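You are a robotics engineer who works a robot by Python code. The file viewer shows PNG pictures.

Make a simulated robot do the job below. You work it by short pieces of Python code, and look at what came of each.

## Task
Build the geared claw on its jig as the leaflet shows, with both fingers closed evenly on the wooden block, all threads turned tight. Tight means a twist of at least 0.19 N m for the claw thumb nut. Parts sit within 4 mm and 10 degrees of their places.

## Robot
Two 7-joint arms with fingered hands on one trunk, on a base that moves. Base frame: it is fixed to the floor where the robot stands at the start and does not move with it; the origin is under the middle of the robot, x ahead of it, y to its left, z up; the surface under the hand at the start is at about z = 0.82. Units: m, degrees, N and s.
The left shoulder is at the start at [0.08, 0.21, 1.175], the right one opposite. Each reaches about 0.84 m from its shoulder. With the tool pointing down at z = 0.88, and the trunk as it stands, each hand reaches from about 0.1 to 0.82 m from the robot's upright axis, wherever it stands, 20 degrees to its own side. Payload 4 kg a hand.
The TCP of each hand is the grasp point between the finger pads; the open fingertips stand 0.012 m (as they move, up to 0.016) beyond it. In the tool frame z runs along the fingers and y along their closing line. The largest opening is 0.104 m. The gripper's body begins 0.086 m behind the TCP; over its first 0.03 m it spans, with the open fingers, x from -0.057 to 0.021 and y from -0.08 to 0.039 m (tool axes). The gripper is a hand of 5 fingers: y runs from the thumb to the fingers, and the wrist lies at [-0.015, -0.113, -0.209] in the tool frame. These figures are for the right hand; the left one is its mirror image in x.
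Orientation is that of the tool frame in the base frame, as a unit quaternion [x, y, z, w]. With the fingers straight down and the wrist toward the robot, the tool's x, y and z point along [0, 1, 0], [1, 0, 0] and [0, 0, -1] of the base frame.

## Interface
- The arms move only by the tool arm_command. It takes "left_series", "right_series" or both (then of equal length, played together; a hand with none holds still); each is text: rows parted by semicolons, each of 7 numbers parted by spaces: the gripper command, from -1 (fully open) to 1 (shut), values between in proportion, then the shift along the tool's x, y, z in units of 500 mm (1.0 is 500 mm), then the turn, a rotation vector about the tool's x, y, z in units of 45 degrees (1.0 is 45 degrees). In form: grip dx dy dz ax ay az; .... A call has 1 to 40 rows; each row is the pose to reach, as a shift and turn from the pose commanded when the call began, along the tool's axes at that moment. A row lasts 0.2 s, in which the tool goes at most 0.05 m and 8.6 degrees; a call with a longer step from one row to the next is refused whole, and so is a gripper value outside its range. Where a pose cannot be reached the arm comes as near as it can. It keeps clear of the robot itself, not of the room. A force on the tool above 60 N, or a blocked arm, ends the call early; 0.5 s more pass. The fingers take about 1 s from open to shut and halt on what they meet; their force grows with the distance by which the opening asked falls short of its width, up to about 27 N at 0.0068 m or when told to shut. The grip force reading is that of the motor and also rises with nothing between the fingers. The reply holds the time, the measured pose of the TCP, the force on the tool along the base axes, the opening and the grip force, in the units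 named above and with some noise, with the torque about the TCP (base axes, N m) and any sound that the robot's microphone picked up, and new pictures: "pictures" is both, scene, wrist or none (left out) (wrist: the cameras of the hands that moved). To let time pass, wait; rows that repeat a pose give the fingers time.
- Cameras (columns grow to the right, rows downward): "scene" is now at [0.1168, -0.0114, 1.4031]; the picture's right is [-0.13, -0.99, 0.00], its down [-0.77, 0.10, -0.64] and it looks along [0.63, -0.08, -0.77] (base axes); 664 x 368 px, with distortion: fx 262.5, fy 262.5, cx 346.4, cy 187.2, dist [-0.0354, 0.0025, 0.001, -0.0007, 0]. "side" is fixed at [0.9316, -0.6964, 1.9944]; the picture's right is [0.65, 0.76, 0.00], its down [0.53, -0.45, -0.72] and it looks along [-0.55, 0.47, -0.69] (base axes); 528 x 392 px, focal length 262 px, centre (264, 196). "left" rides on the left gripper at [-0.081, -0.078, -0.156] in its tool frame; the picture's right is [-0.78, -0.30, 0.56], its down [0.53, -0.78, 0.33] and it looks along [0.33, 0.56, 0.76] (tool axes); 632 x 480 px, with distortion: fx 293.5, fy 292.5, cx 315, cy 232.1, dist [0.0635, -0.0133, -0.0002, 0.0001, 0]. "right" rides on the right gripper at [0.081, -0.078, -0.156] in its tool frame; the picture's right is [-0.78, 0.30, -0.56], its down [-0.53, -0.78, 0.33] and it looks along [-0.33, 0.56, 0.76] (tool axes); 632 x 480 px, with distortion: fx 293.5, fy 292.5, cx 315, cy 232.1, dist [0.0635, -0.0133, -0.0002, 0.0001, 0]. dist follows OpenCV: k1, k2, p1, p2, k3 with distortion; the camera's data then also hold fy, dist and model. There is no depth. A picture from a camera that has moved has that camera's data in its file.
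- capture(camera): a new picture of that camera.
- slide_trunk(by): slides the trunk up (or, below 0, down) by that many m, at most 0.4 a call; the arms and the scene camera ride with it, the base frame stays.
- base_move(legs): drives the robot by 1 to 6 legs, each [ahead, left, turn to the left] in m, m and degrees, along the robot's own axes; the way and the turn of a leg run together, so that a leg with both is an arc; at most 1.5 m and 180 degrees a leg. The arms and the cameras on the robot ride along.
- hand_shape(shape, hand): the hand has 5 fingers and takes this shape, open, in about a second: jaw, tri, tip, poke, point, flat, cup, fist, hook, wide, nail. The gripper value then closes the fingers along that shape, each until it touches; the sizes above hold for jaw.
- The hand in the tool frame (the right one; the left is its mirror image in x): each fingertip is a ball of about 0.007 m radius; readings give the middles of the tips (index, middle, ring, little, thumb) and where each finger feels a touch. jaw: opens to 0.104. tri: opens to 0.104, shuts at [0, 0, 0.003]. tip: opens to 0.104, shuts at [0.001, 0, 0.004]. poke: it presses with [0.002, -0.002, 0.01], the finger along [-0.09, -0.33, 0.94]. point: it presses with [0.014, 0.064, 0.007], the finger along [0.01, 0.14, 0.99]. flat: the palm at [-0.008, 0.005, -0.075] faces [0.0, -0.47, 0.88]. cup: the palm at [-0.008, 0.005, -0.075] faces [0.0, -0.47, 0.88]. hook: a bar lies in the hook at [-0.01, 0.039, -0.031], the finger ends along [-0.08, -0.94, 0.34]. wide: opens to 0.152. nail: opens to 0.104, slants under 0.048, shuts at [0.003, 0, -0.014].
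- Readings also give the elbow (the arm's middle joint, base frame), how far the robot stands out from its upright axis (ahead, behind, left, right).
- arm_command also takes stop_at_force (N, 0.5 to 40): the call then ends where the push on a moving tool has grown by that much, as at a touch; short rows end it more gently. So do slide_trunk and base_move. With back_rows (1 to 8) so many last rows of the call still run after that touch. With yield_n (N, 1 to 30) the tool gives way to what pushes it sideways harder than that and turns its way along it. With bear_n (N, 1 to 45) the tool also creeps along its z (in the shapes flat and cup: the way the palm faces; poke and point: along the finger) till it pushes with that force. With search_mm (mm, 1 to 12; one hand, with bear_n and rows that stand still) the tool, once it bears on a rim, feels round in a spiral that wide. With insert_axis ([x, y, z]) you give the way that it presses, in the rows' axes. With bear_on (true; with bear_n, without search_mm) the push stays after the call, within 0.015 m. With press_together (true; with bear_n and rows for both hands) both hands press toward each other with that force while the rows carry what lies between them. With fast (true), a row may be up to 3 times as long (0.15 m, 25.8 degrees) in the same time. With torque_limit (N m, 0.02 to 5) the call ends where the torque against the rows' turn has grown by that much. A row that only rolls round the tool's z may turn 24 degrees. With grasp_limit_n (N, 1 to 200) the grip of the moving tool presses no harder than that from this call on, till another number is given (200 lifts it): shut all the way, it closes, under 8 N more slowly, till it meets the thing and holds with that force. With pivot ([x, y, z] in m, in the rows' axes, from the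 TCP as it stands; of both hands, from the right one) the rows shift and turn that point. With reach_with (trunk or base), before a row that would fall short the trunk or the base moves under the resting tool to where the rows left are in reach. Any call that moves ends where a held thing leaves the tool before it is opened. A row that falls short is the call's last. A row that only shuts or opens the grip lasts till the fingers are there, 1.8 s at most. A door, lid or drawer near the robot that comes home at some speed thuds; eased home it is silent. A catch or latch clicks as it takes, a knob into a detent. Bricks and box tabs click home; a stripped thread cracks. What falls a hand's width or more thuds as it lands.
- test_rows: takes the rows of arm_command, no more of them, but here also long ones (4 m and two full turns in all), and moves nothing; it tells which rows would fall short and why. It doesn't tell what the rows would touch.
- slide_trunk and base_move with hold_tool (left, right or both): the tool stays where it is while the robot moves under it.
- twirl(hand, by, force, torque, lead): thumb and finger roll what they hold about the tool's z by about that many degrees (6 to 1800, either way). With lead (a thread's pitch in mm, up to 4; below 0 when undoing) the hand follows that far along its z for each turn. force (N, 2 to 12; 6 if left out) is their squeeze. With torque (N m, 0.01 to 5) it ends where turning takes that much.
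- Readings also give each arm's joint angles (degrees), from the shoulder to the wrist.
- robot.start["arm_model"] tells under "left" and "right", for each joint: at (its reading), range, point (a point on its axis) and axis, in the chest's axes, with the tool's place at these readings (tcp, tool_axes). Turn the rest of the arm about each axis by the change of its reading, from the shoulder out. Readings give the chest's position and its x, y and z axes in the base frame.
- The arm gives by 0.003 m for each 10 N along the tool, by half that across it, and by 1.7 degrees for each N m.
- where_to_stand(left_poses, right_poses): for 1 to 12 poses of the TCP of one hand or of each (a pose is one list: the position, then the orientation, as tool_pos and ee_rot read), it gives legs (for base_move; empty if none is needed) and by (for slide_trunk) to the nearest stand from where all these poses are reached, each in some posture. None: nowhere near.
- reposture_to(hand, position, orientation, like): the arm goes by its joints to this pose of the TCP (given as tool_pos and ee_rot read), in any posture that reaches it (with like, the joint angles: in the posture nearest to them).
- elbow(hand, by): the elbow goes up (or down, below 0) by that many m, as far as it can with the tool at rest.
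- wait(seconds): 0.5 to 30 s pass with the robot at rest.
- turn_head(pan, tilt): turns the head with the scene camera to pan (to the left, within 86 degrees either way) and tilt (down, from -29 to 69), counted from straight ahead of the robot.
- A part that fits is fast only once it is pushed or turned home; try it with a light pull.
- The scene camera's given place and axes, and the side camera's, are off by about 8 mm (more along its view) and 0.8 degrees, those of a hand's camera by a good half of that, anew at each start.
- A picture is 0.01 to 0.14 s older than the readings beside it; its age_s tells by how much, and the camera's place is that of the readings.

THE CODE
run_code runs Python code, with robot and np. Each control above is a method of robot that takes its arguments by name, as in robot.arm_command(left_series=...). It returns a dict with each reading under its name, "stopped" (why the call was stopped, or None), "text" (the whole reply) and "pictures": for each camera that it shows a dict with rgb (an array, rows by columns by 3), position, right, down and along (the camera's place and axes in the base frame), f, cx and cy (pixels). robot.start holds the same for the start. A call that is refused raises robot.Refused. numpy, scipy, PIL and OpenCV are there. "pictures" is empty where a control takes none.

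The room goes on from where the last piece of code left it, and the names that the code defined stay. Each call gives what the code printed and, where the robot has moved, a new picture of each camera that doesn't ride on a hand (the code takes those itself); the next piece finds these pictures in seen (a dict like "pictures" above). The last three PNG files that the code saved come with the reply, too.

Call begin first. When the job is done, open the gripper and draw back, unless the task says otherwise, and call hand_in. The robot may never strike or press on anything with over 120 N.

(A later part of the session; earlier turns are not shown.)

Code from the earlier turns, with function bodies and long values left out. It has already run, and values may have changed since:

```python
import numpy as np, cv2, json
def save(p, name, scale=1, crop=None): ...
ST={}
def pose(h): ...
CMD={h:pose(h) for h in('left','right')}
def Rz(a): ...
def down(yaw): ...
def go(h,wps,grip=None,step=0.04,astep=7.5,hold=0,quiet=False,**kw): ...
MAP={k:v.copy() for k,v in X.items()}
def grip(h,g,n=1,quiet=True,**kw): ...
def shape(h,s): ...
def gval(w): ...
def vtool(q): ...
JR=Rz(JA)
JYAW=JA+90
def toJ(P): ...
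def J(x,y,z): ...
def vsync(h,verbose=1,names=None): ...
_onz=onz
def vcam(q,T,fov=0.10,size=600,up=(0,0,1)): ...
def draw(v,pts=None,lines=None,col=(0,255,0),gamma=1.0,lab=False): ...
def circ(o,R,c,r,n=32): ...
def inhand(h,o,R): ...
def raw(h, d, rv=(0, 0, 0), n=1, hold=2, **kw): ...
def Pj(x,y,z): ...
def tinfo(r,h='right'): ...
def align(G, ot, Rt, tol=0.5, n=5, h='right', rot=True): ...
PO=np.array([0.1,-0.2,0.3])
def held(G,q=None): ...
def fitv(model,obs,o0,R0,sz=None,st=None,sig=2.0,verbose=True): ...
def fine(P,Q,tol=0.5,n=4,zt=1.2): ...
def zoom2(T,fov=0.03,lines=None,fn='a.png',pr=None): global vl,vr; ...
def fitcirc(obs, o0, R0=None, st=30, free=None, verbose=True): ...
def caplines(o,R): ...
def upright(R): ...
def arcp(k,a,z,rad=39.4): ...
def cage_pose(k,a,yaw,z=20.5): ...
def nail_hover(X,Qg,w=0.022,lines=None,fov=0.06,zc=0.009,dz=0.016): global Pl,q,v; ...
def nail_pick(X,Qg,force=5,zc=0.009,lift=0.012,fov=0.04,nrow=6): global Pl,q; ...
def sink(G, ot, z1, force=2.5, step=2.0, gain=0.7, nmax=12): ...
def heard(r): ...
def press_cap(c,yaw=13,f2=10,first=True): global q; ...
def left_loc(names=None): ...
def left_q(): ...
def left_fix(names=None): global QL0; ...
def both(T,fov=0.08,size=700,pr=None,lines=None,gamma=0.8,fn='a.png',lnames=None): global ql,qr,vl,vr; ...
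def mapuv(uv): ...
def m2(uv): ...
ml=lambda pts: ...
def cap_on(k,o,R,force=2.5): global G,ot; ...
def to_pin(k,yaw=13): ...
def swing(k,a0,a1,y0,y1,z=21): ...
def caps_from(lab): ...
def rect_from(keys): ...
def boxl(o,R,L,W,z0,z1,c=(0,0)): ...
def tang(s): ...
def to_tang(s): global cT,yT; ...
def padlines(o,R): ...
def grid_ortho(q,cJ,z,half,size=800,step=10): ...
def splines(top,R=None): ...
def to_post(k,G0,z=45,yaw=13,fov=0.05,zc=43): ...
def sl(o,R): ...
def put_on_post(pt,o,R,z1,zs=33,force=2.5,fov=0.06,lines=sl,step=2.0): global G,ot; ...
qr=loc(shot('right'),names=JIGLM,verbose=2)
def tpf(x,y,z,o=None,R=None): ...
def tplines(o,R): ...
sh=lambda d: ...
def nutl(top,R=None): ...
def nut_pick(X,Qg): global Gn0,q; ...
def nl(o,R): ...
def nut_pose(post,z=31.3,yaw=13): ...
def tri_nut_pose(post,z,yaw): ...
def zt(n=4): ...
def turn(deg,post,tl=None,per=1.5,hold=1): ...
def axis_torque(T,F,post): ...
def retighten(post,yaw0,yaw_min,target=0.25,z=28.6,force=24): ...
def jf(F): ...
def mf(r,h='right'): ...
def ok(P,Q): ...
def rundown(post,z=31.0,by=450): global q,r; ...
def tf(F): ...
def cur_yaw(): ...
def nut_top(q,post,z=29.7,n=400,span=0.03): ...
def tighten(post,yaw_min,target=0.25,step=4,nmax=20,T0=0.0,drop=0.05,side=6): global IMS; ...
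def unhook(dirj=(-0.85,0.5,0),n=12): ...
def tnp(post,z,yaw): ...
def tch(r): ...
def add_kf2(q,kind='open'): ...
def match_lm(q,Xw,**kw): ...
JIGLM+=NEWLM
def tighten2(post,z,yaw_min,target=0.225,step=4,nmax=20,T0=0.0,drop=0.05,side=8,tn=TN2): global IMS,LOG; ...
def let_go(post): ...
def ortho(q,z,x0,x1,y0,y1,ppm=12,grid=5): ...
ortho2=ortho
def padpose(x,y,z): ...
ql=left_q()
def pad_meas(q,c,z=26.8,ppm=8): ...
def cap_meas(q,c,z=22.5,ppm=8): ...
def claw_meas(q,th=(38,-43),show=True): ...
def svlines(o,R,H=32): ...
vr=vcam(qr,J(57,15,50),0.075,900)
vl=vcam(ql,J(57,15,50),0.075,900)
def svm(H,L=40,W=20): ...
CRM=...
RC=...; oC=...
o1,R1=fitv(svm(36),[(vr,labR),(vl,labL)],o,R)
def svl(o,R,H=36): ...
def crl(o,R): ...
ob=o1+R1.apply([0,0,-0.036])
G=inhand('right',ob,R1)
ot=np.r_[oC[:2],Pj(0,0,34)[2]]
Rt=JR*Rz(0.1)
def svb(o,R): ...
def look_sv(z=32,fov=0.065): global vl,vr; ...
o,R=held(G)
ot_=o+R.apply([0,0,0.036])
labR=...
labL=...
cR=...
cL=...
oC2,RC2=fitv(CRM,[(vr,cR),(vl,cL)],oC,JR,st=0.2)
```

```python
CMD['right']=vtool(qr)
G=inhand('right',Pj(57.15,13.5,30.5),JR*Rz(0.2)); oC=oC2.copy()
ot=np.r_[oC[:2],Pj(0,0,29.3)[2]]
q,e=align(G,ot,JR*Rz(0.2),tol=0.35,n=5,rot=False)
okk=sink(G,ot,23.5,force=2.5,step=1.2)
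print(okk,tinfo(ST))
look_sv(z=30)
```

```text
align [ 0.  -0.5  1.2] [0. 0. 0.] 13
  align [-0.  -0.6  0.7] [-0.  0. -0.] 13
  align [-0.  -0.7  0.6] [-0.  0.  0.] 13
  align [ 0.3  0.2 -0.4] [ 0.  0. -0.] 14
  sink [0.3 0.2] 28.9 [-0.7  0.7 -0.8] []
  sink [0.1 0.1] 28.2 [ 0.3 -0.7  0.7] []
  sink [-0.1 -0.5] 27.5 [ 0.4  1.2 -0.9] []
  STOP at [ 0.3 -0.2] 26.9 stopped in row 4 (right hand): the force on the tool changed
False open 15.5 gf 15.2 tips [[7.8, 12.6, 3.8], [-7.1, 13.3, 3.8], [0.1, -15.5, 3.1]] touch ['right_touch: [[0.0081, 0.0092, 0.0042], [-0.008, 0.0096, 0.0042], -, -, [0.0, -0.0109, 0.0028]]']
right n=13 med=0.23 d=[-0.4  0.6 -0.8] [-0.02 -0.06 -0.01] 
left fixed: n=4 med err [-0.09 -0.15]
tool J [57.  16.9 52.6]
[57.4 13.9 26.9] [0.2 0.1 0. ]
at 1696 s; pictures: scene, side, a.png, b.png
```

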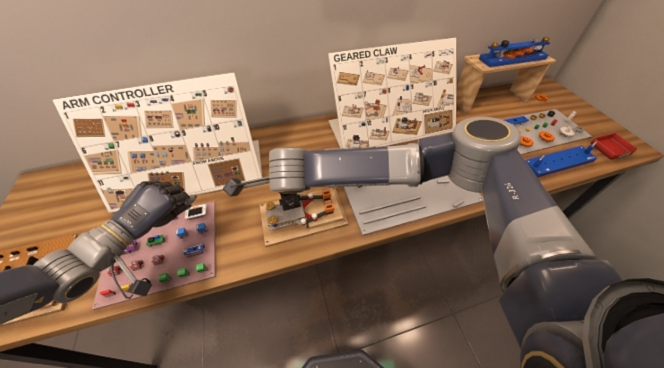

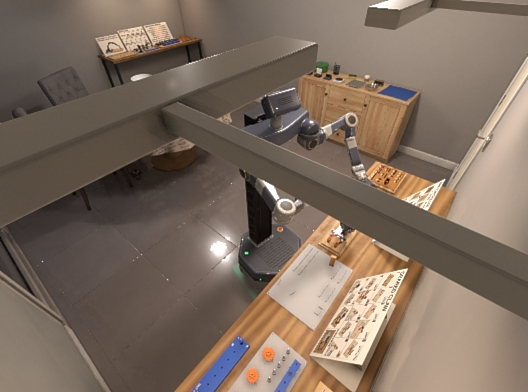

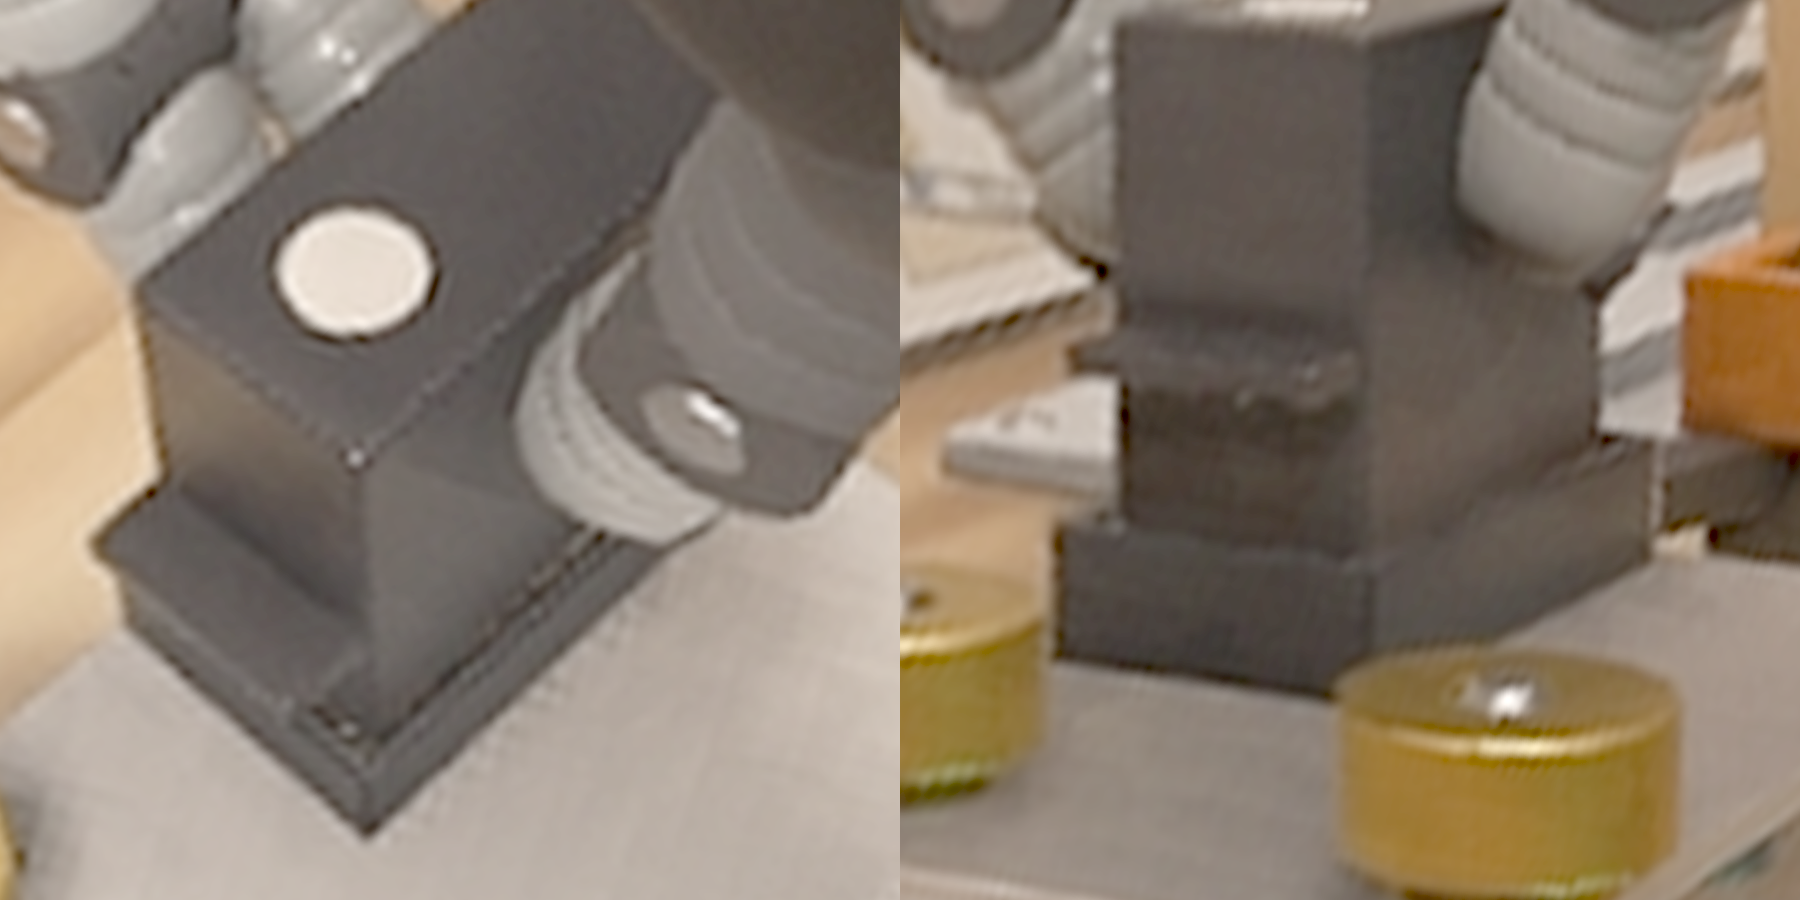

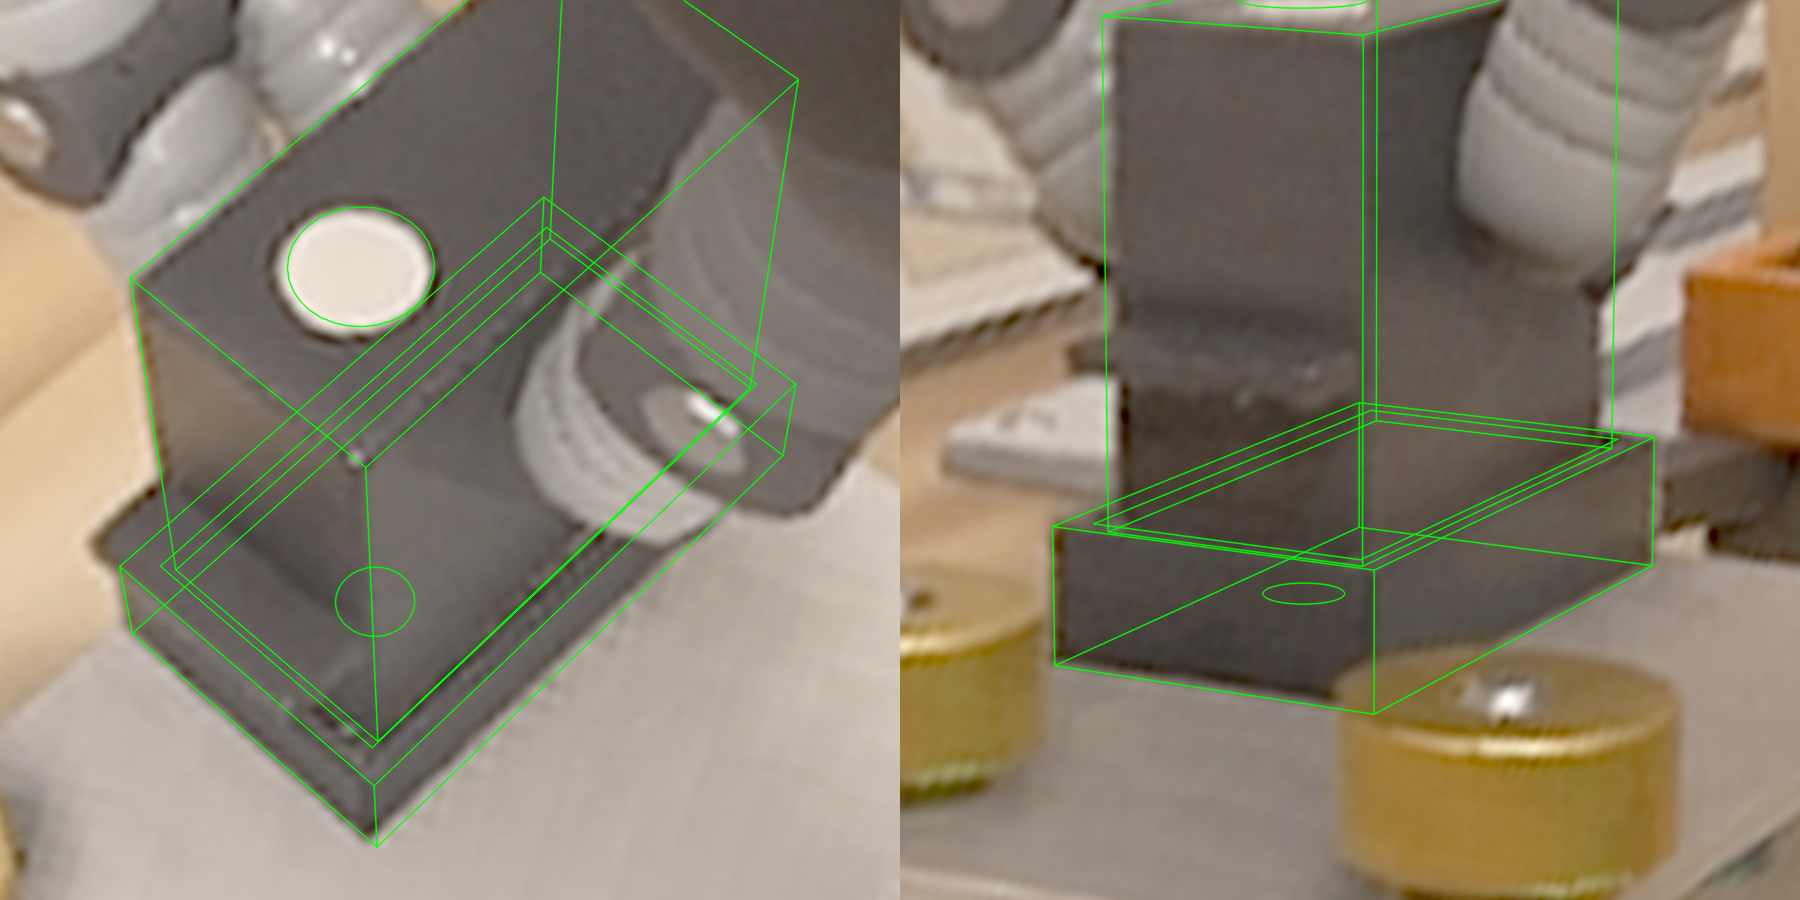

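```python
def wrench(n=8):
    T,F,r=zt(n); Fj=JR.inv().apply(F); Tj=JR.inv().apply(T); F2=Fj-[0,0,-0.55]
    h=-0.026
    s='F %s T %s'%(np.round(Fj,2),np.round(Tj,3))
    if F2[2]>1: s+=' contact at X %.1f Y %.1f (from TCP)'%((-Tj[1]+h*F2[0])/F2[2]*1000,(Tj[0]+h*F2[1])/F2[2]*1000)
    print(s,heard(r)); return Fj,Tj
wrench()
```

```text
F [ 0.37 -0.33 -0.06] T [-0.003 -0.005 -0.005] []
at 1698 s; pictures: scene, side
```

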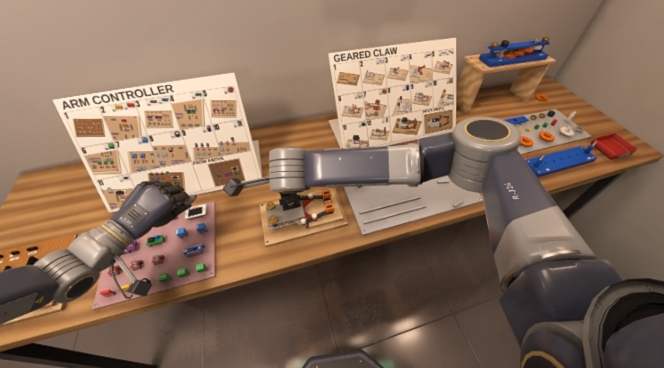

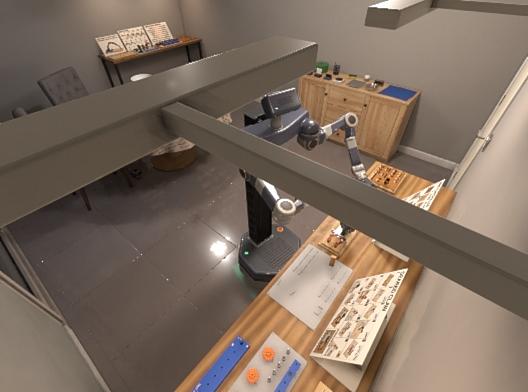

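```python
r=raw('right',np.array([0,0,0.0008]),(0,0,-1.2),n=2,hold=2)
for i in range(3):
    r=raw('right',np.array([0,0,-0.0009]),n=2,hold=1)
    q=vsync('right',names=JIGLM,verbose=0); o,R=held(G,q); print(np.round(toJ(o)-PO,1),np.round((JR.inv()*R).as_euler('ZYX',degrees=True),1),end=' '); Fj,Tj=wrench(6)
    if Fj[2]>2: break
look_sv(z=30)
```

```text
[58.4 13.3 26.8] [-0.8  0.   0. ] F [0.18 0.73 1.5 ] T [ 0.02  -0.014 -0.005] contact at X 4.4 Y 0.3 (from TCP) []
[58.5 13.7 24.5] [-0.8  0.  -0.1] F [-0.09  0.05 -0.43] T [ 0.005 -0.011  0.002] []
[58.3 13.7 24.8] [-0.8  0.  -0.1] F [-0.01 -0.13 -0.18] T [-0.011 -0.003  0.005] []
right n=15 med=0.22 d=[ 1.7 -0.2 -0.6] [-0.   -0.07  0.08] 
left fixed: n=2 med err [-0.07 -0.12]
tool J [58.  16.8 50.3]
[58.3 13.7 24.7] [-0.8  0.  -0. ]
at 1707 s; pictures: scene, side, a.png, b.png
```

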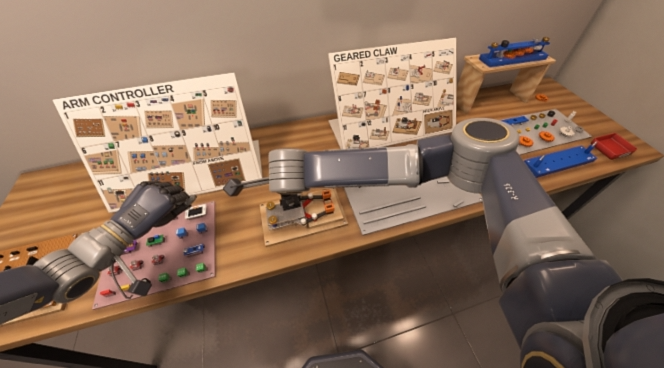

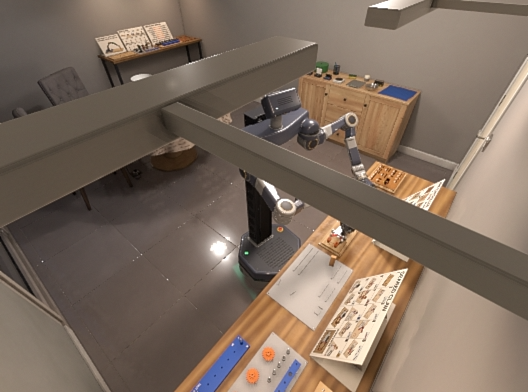

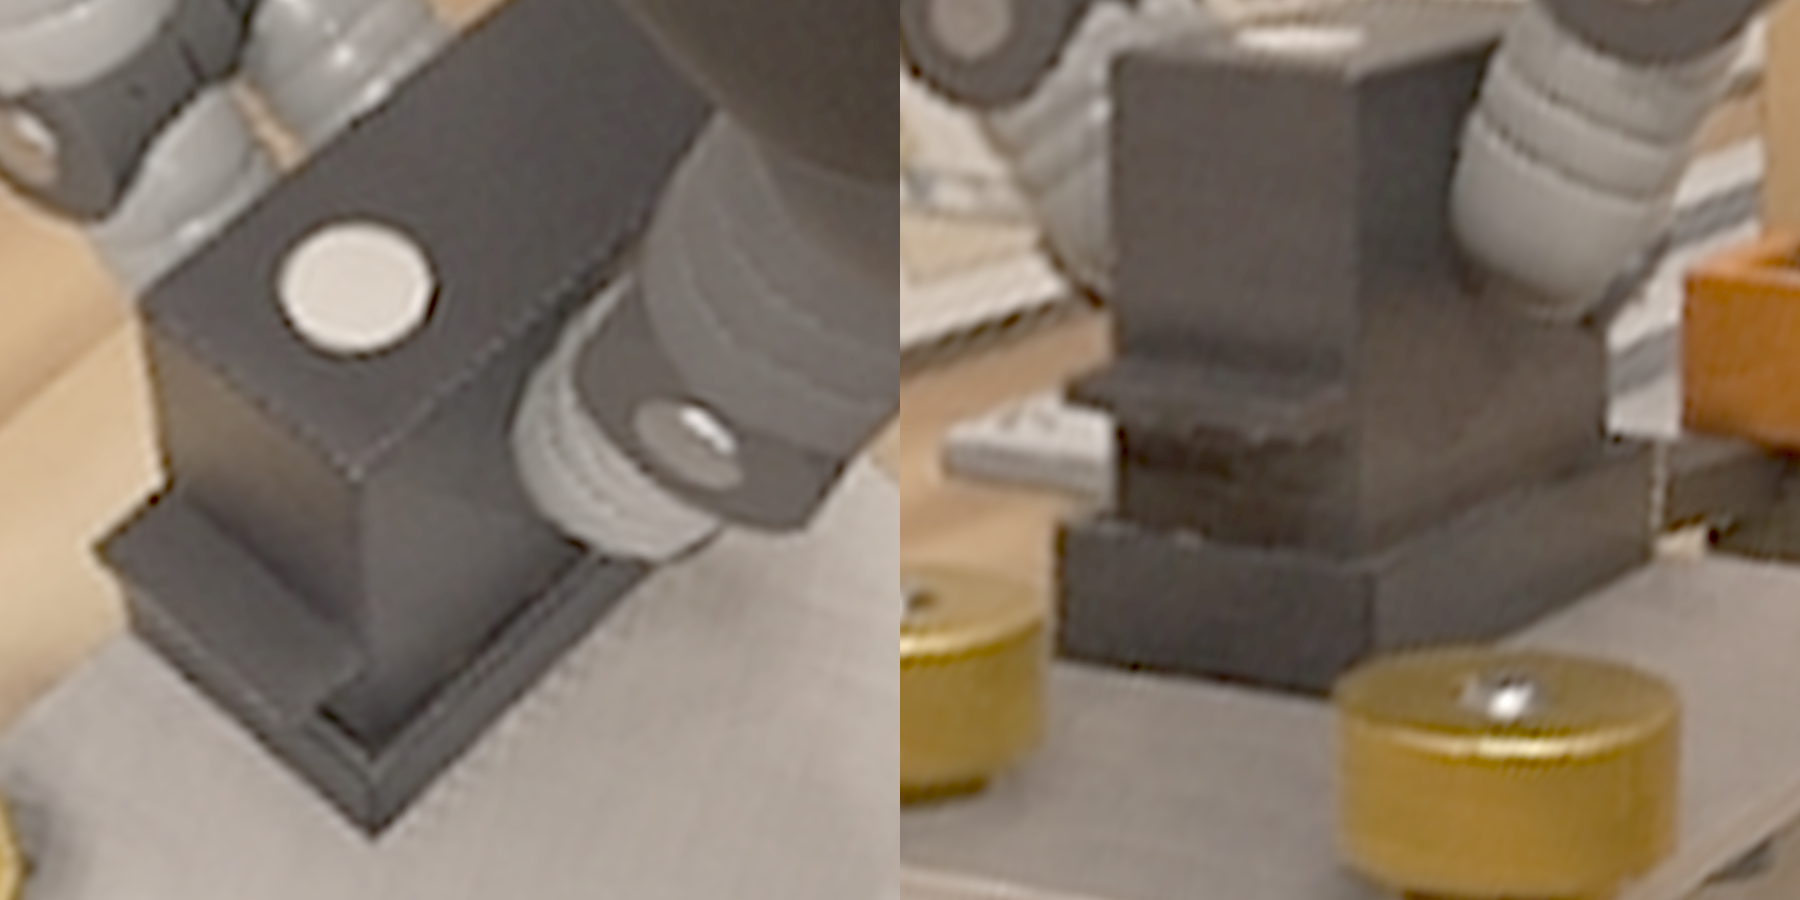

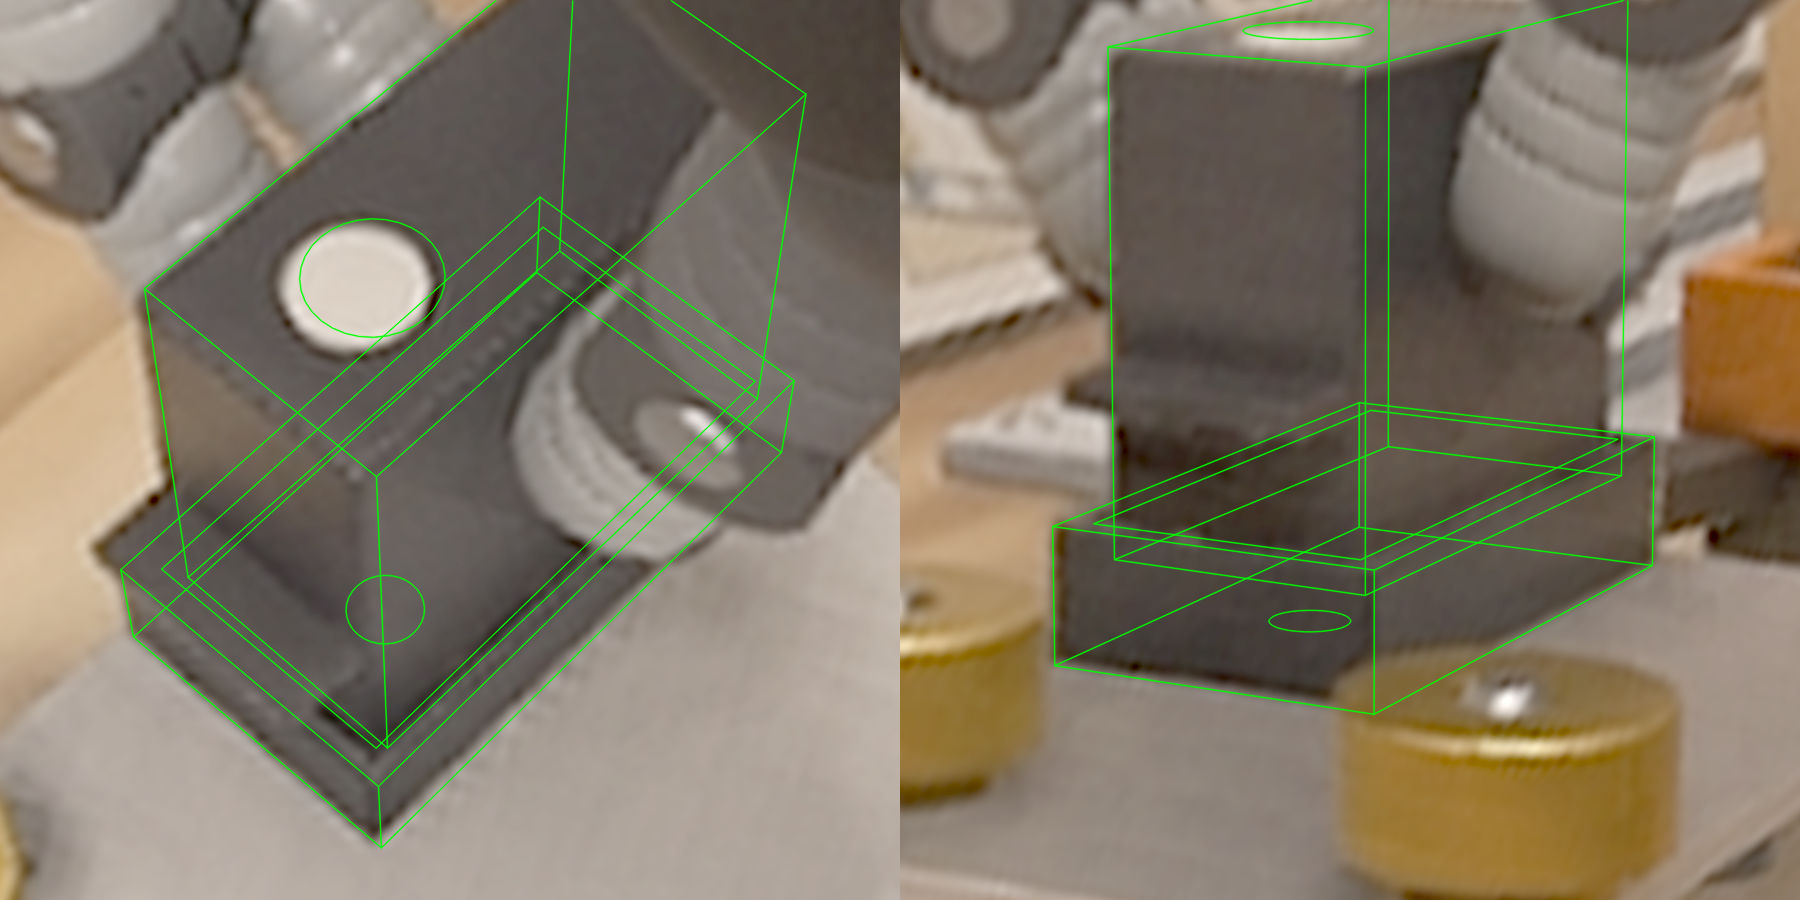

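```python
def push_steps(n,dz=0.001,fmax=5):
    global q,r
    for i in range(n):
        r=raw('right',np.array([0,0,-dz]),n=2,hold=1); h=heard(r)
        q=vsync('right',names=JIGLM,verbose=0); o,R=held(G,q); print(np.round(toJ(o)-PO,1),h,end=' '); Fj,Tj=wrench(3)
        if Fj[2]>fmax or h or r['stopped'] or np.hypot(*Fj[:2])>5: break
push_steps(9,fmax=4)
look_sv(z=30)
```

```text
[57.8 14.2 23.2] [] F [-0.05 -0.09 -0.3 ] T [ 0.009 -0.025 -0.003] []
[57.8 14.2 22.4] [] F [ 0.25 -0.11 -0.83] T [ 0.005 -0.031  0.007] []
[57.7 14.  20.8] [] F [ 0.28 -0.52 -0.47] T [-0.018 -0.004 -0.003] []
[57.3 13.7 20.4] [] F [ 0.76 -0.1   0.37] T [ 0.027 -0.018  0.003] []
[57.5 14.2 20.3] [] F [-0.19 -0.71 -0.37] T [ 0.    -0.017  0.02 ] []
[57.7 14.3 19.9] [] F [0.14 0.01 1.03] T [-0.014 -0.001  0.007] contact at X -1.6 Y -8.8 (from TCP) []
[57.5 13.7 18.7] [] F [-0.86  0.52  1.17] T [0.042 0.01  0.02 ] contact at X 7.3 Y 16.8 (from TCP) []
[57.3 13.5 18.4] ['heard: snap'] F [-0.35 -0.08  3.67] T [ 0.054 -0.002 -0.013] contact at X 2.7 Y 13.2 (from TCP) []
right n=12 med=0.27 d=[ 0.3  0.4 -0.4] [ 0.02 -0.08 -0.04] 
left fixed: n=2 med err [-0.01  0.01]
tool J [56.9 16.6 44. ]
[57.2 13.6 18.3] [-0.8 -0.   0.1]
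at 1721 s; pictures: scene, side, a.png, b.png
```

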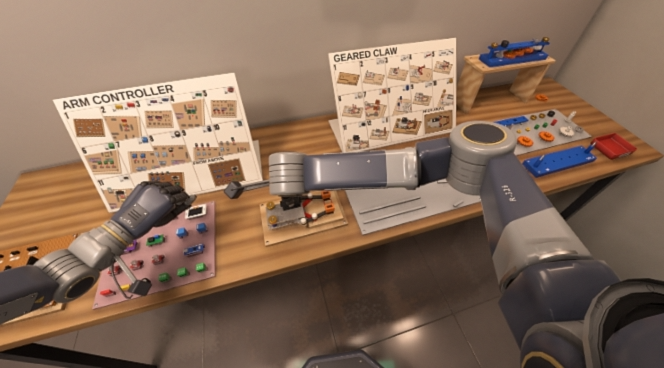

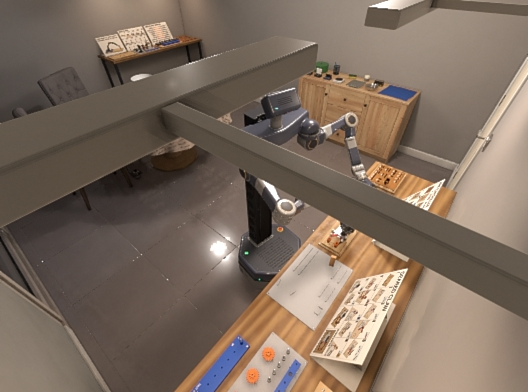

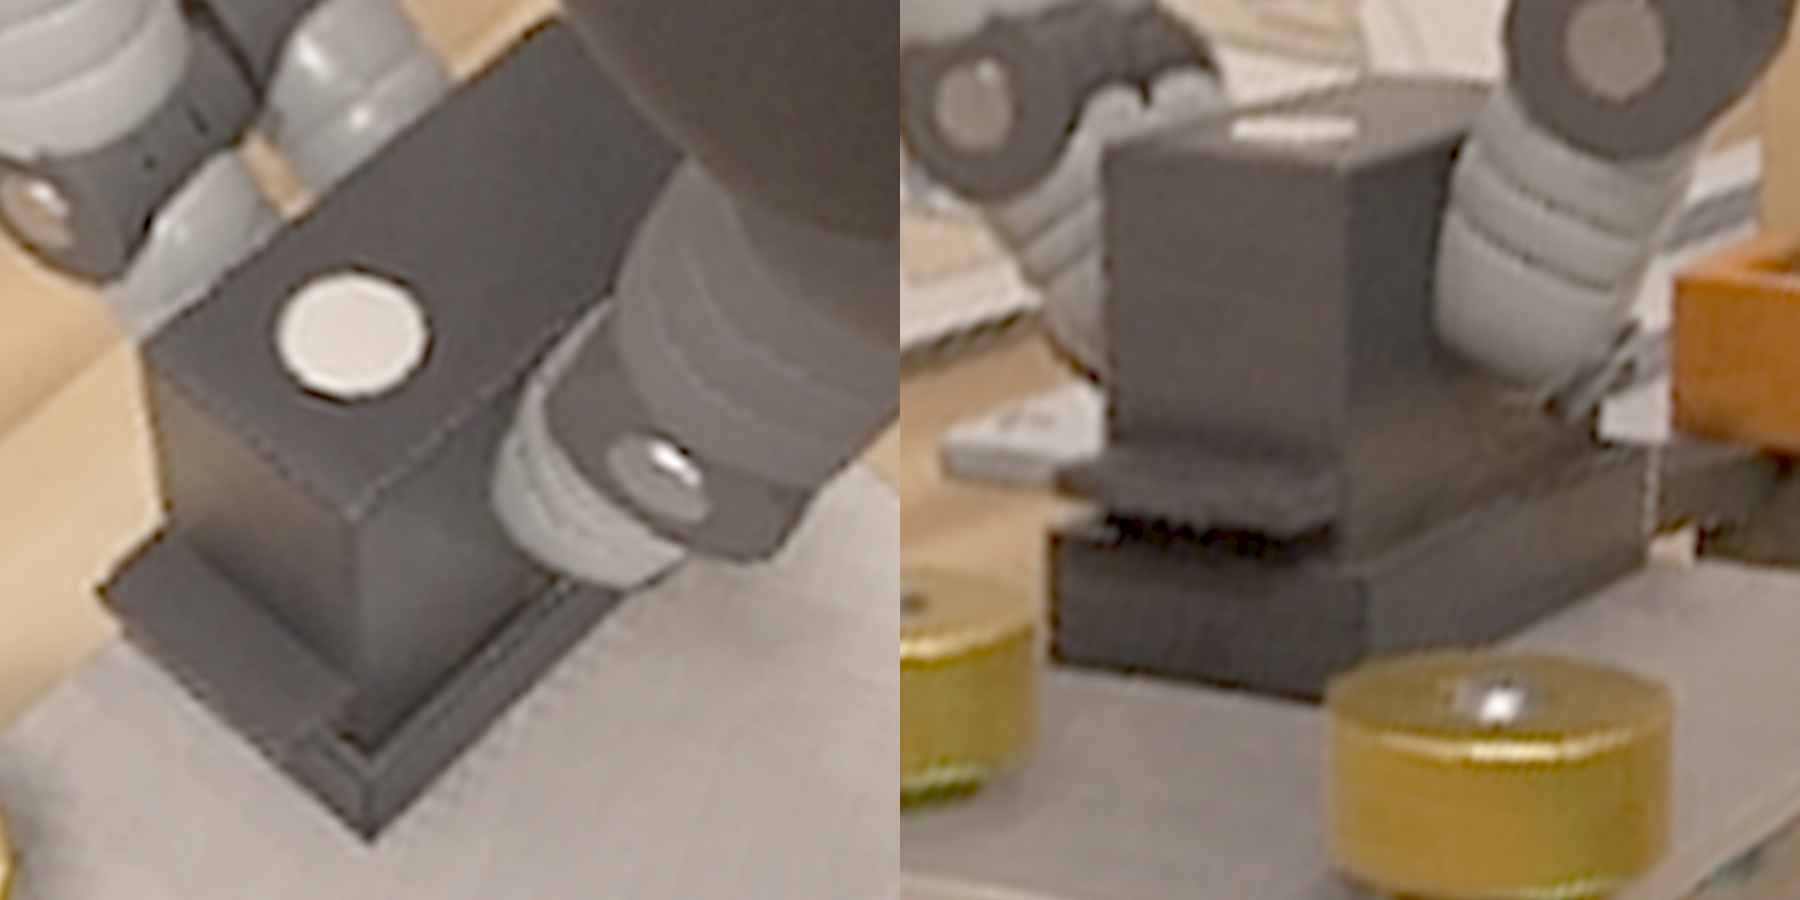

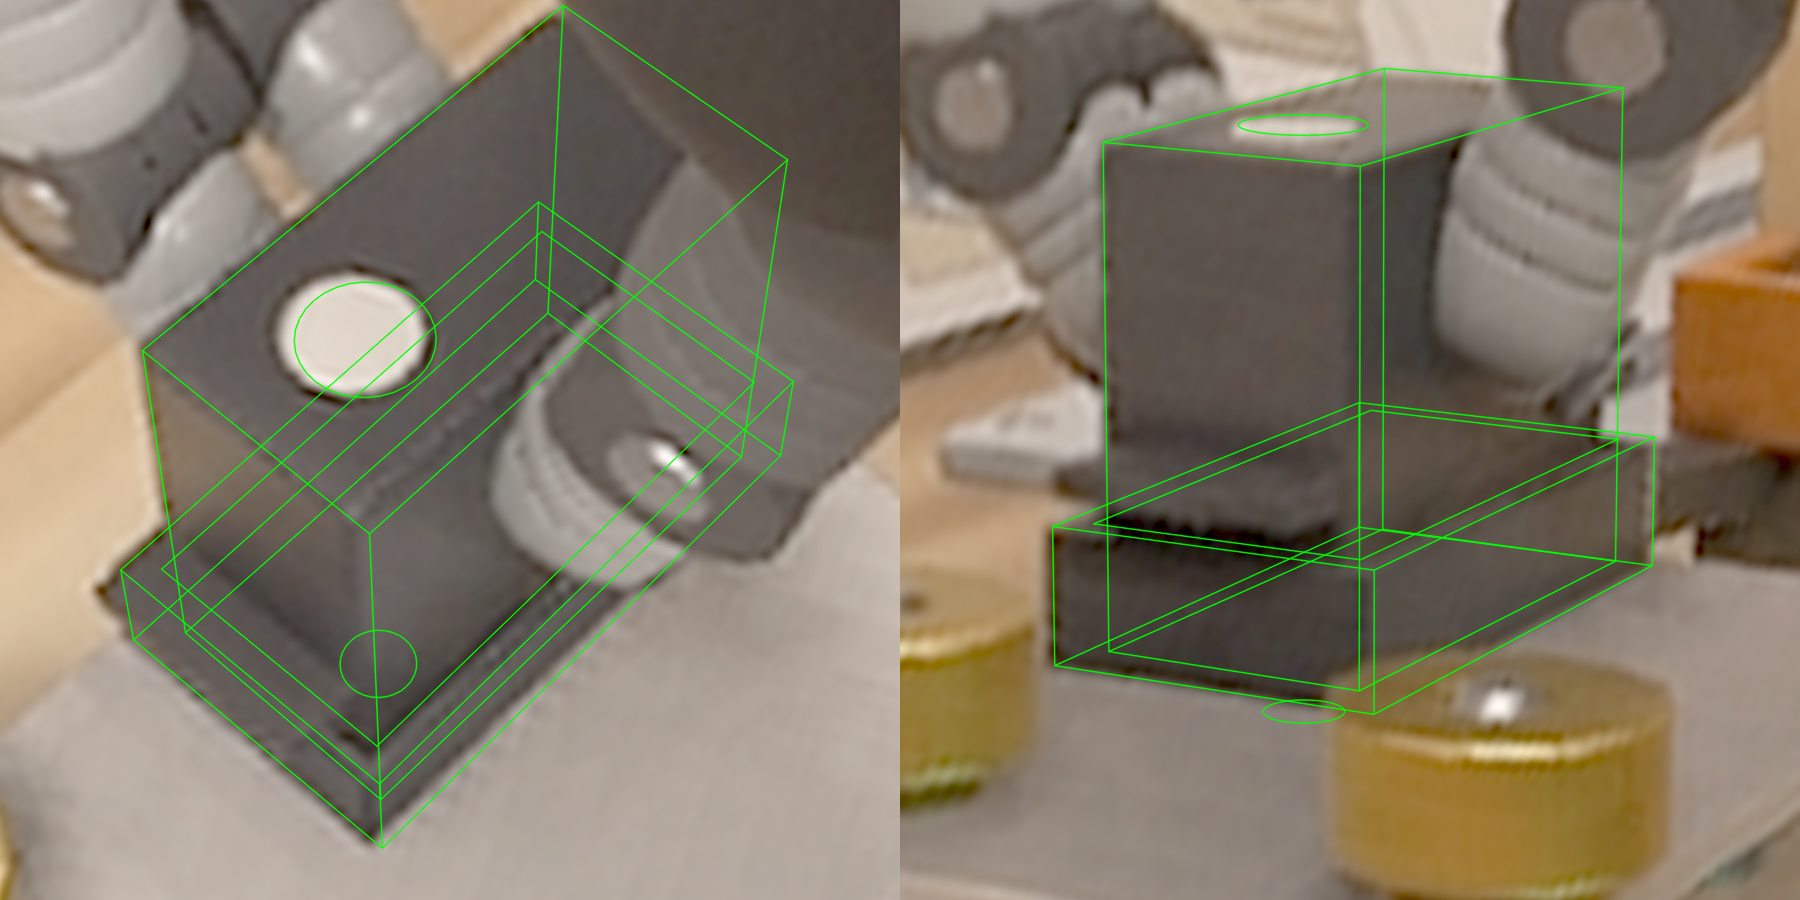

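```python
push_steps(3,dz=0.0008,fmax=7)
r=raw('right',np.array([0,0,0.0012]),n=2,hold=2); print(mf(r))
r=grip('right',gval(0.032),3); print(tinfo(r),mf(r)); CMD['right']=pose('right')
r=raw('right',np.array([0,0,0.008]),n=4,hold=0); r=raw('right',np.array([0,0,0.04]),n=5,hold=1); CMD['right']=pose('right')
r=grip('right',gval(0.036),1,grasp_limit_n=200)
go('right',[(Pj(165,0,92),down(JYAW+15))],hold=3,quiet=True,step=0.02,astep=5)
both(J(85,0,20),0.2); CMD['right']=vtool(qr); m=claw_meas(qr,(35,-45))
```

```text
[57.1 13.7 18.3] [] F [ 0.01 -0.34  5.4 ] T [ 0.053  0.015 -0.053] contact at X -2.5 Y 10.4 (from TCP) []
[57.  14.  18.1] [] F [ 0.4  -0.61  7.37] T [ 0.008 -0.012 -0.053] contact at X 0.1 Y 3.0 (from TCP) []
[-0.67  1.48  5.27]
open 31.9 gf 0.0 tips [[9.1, 23.5, 4.2], [-9.5, 23.3, 4.3], [0.4, -23.6, 3.2]] touch [] [-0.21  0.06 -0.08]
right n=8 med=0.31 d=[ 0.1  0.4 -1.2] [ 0.04 -0.02 -0.08] 
left fixed: n=13 med err [-0.02 -0.29]
tool J [162.3  -0.6  90.5]
{'gA': ([79.8, 38.9], 36.6), 'lA': ([109.7, 30.5], 34.4), 'gB': ([78.6, -42.8], -42.7), 'lB': ([107.0, -35.5], -44.2), 'pA': [151.2, 20.01, -0.2], 'pB': [149.43, -24.98, -1.0]}
at 1733 s; pictures: scene, side, a.png
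```

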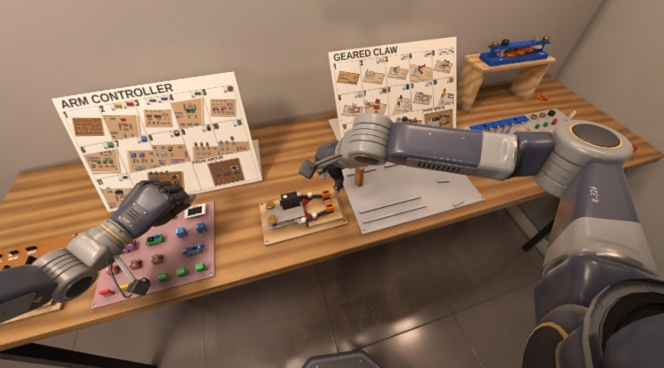

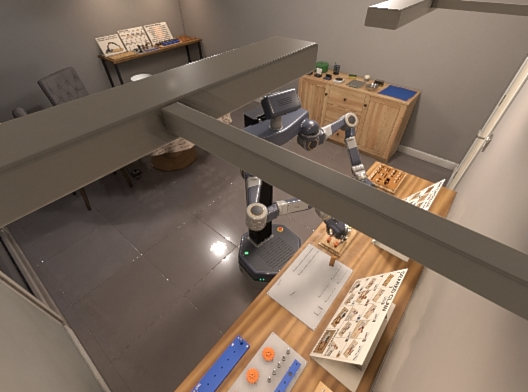

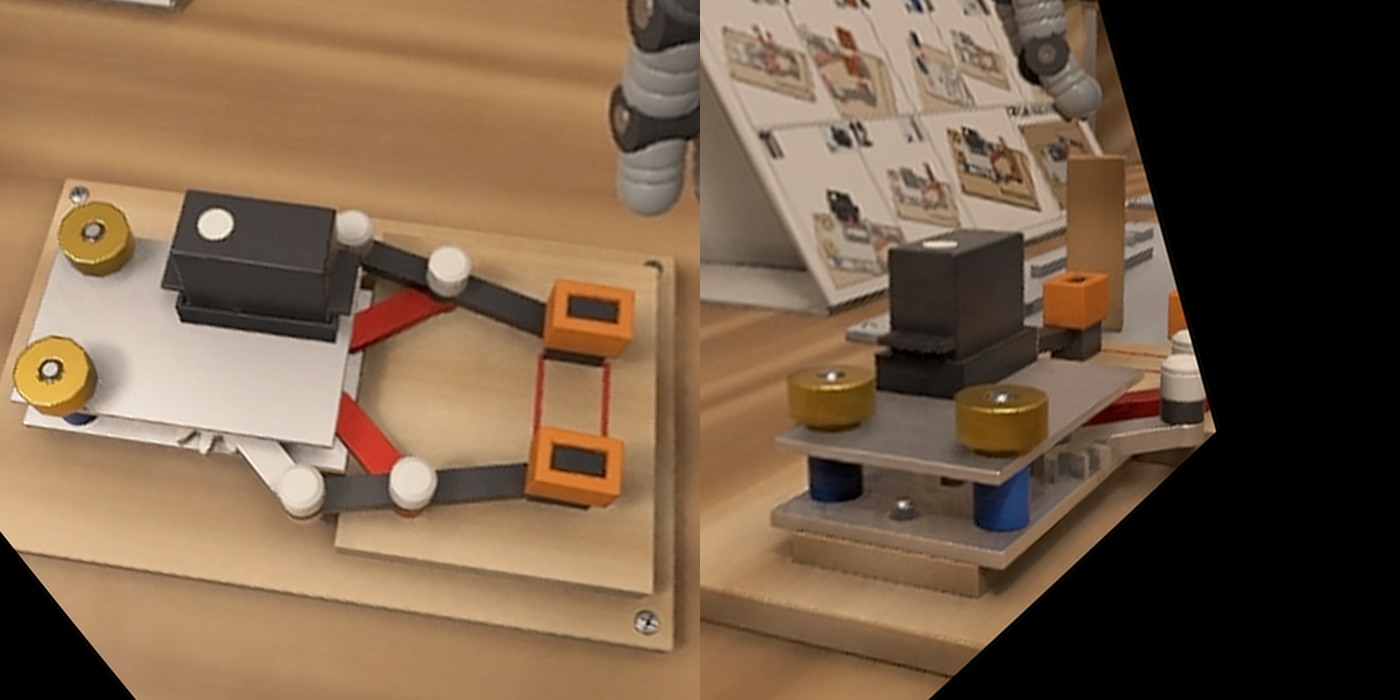

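```python
save(ortho2(qr,17.7,-15,100,-40,35,ppm=12),'a.png')
save(ortho2(qr,22.5,65,175,-50,50,ppm=10),'b.png')
for n in('nA','nB'):
    m_=match_lm(qr,MAP[n]); print(n,None if m_ is None else np.round(toJ(_onz(qr,m_[0],MAP[n][2]))-PO,1))
```

```text
nA [ 6.3 22.  29.9]
nB [  6.1 -22.2  29.9]
at 1733 s; pictures: a.png, b.png
```

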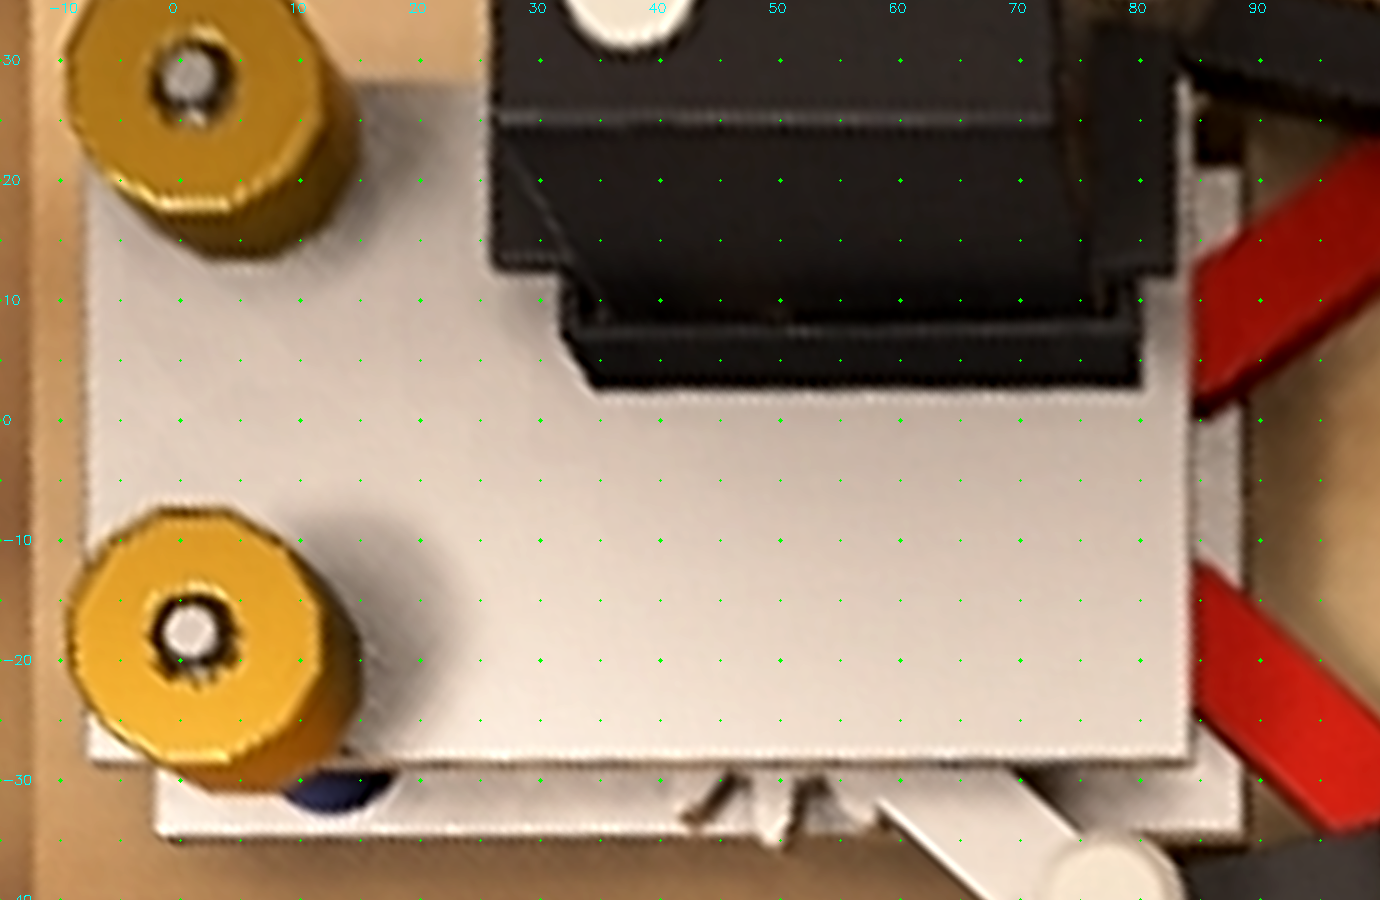

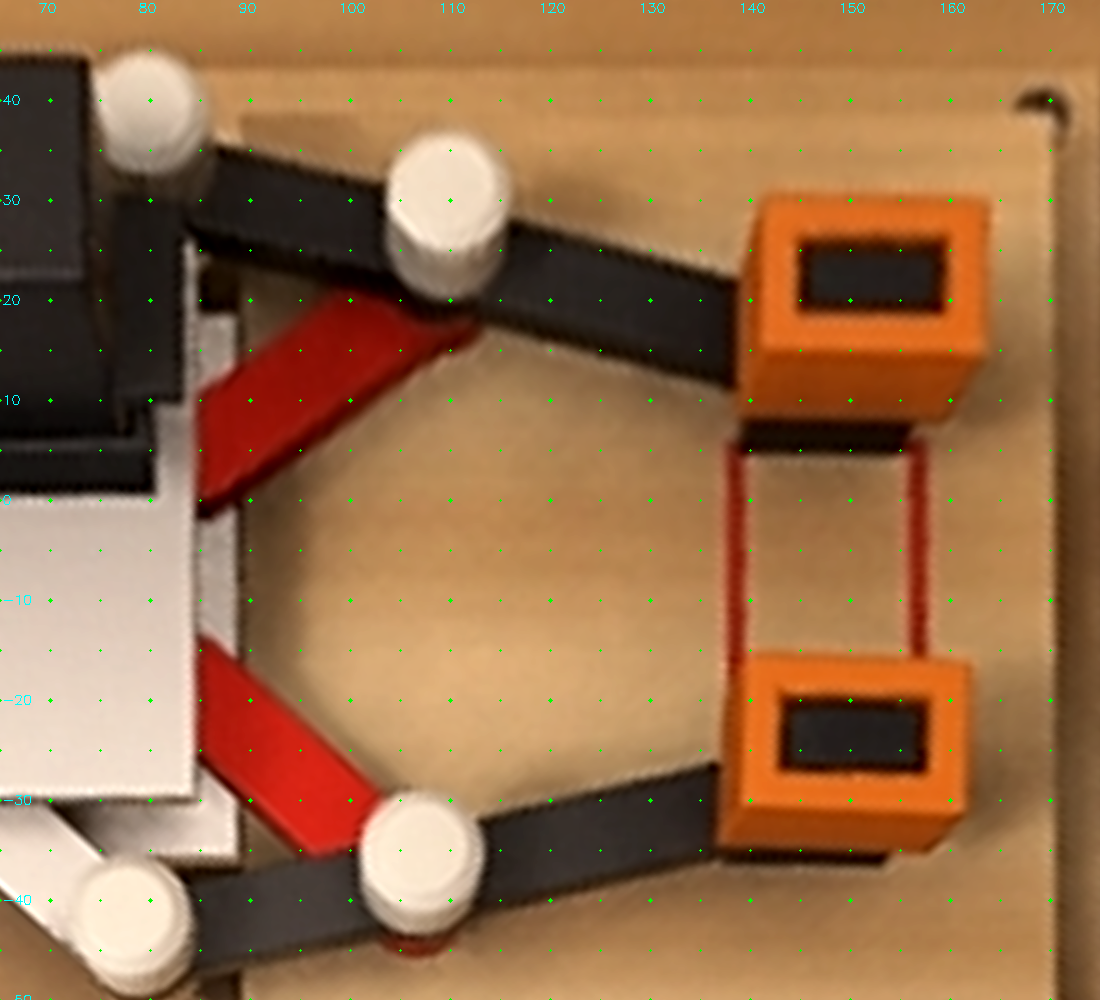

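```python
for n in('rr0','rr1','rr2','rr3'):
    if n in JIGLM: JIGLM.remove(n)
shape('right','tip'); grip('right',gval(0.022),3)
Q=down(JYAW+0)
go('right',[(padpose(151,-24.5,60),Q),(padpose(151,-24.5,42),Q)],hold=2,quiet=True,step=0.015,astep=5)
q=fine(padpose(151,-24.5,40),Q,tol=0.7,n=3); print(q['info'])
r=raw('right',np.array([0,0,-0.0135]),n=10,hold=0,stop_at_force=2); print(r['stopped'],tinfo(r))
q=vsync('right',names=JIGLM,verbose=2); print(np.round(toJ(CMD['right'][0])-PO,1)); m=claw_meas(q,(36,-43))
save(ortho2(q,22.5,65,175,-55,50,ppm=10),'a.png')
```

```text
fine [ 0.6 -0.2 -0.4] 1
n=17 med=0.21 d=[-0.5 -0.6 -0.2] [ 0.02 -0.01  0.06]
None open 20.1 gf 0.0 tips [[0.5, 16.5, 4.2], [-8.8, -4.2, -46.5], [-0.3, -19.1, 2.7]] touch []
right n=18 med=0.31 d=[ 0.6  0.5 -1.6] [ 0.02 -0.    0.01] {'jNR': 0.2, 'pl3': 0.3, 'jcFL': 0.6, 'mNL': 0.5, 'L6': 1.1, 'L8': 0.4, 'L9': 0.2, 'L10': 0.1, 'L11': 0.5, 'L12': 0.1, 'L13': 0.3, 'L14': 0.2, 'L15': 0.2, 'L16': 0.4, 'L18': 0.3, 'L21': 0.3, 'nA': 1.1, 'nB': 0.4}
[151.9 -24.7  26.4]
{'gA': ([82.6, 38.3], 33.6), 'lA': ([109.6, 30.5], 34.5), 'gB': ([77.8, -42.2], -42.9), 'lB': ([107.0, -35.7], -44.4), 'pA': None, 'pB': [149.35, -25.07, -1.9]}
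at 1741 s; pictures: scene, side, a.png
```

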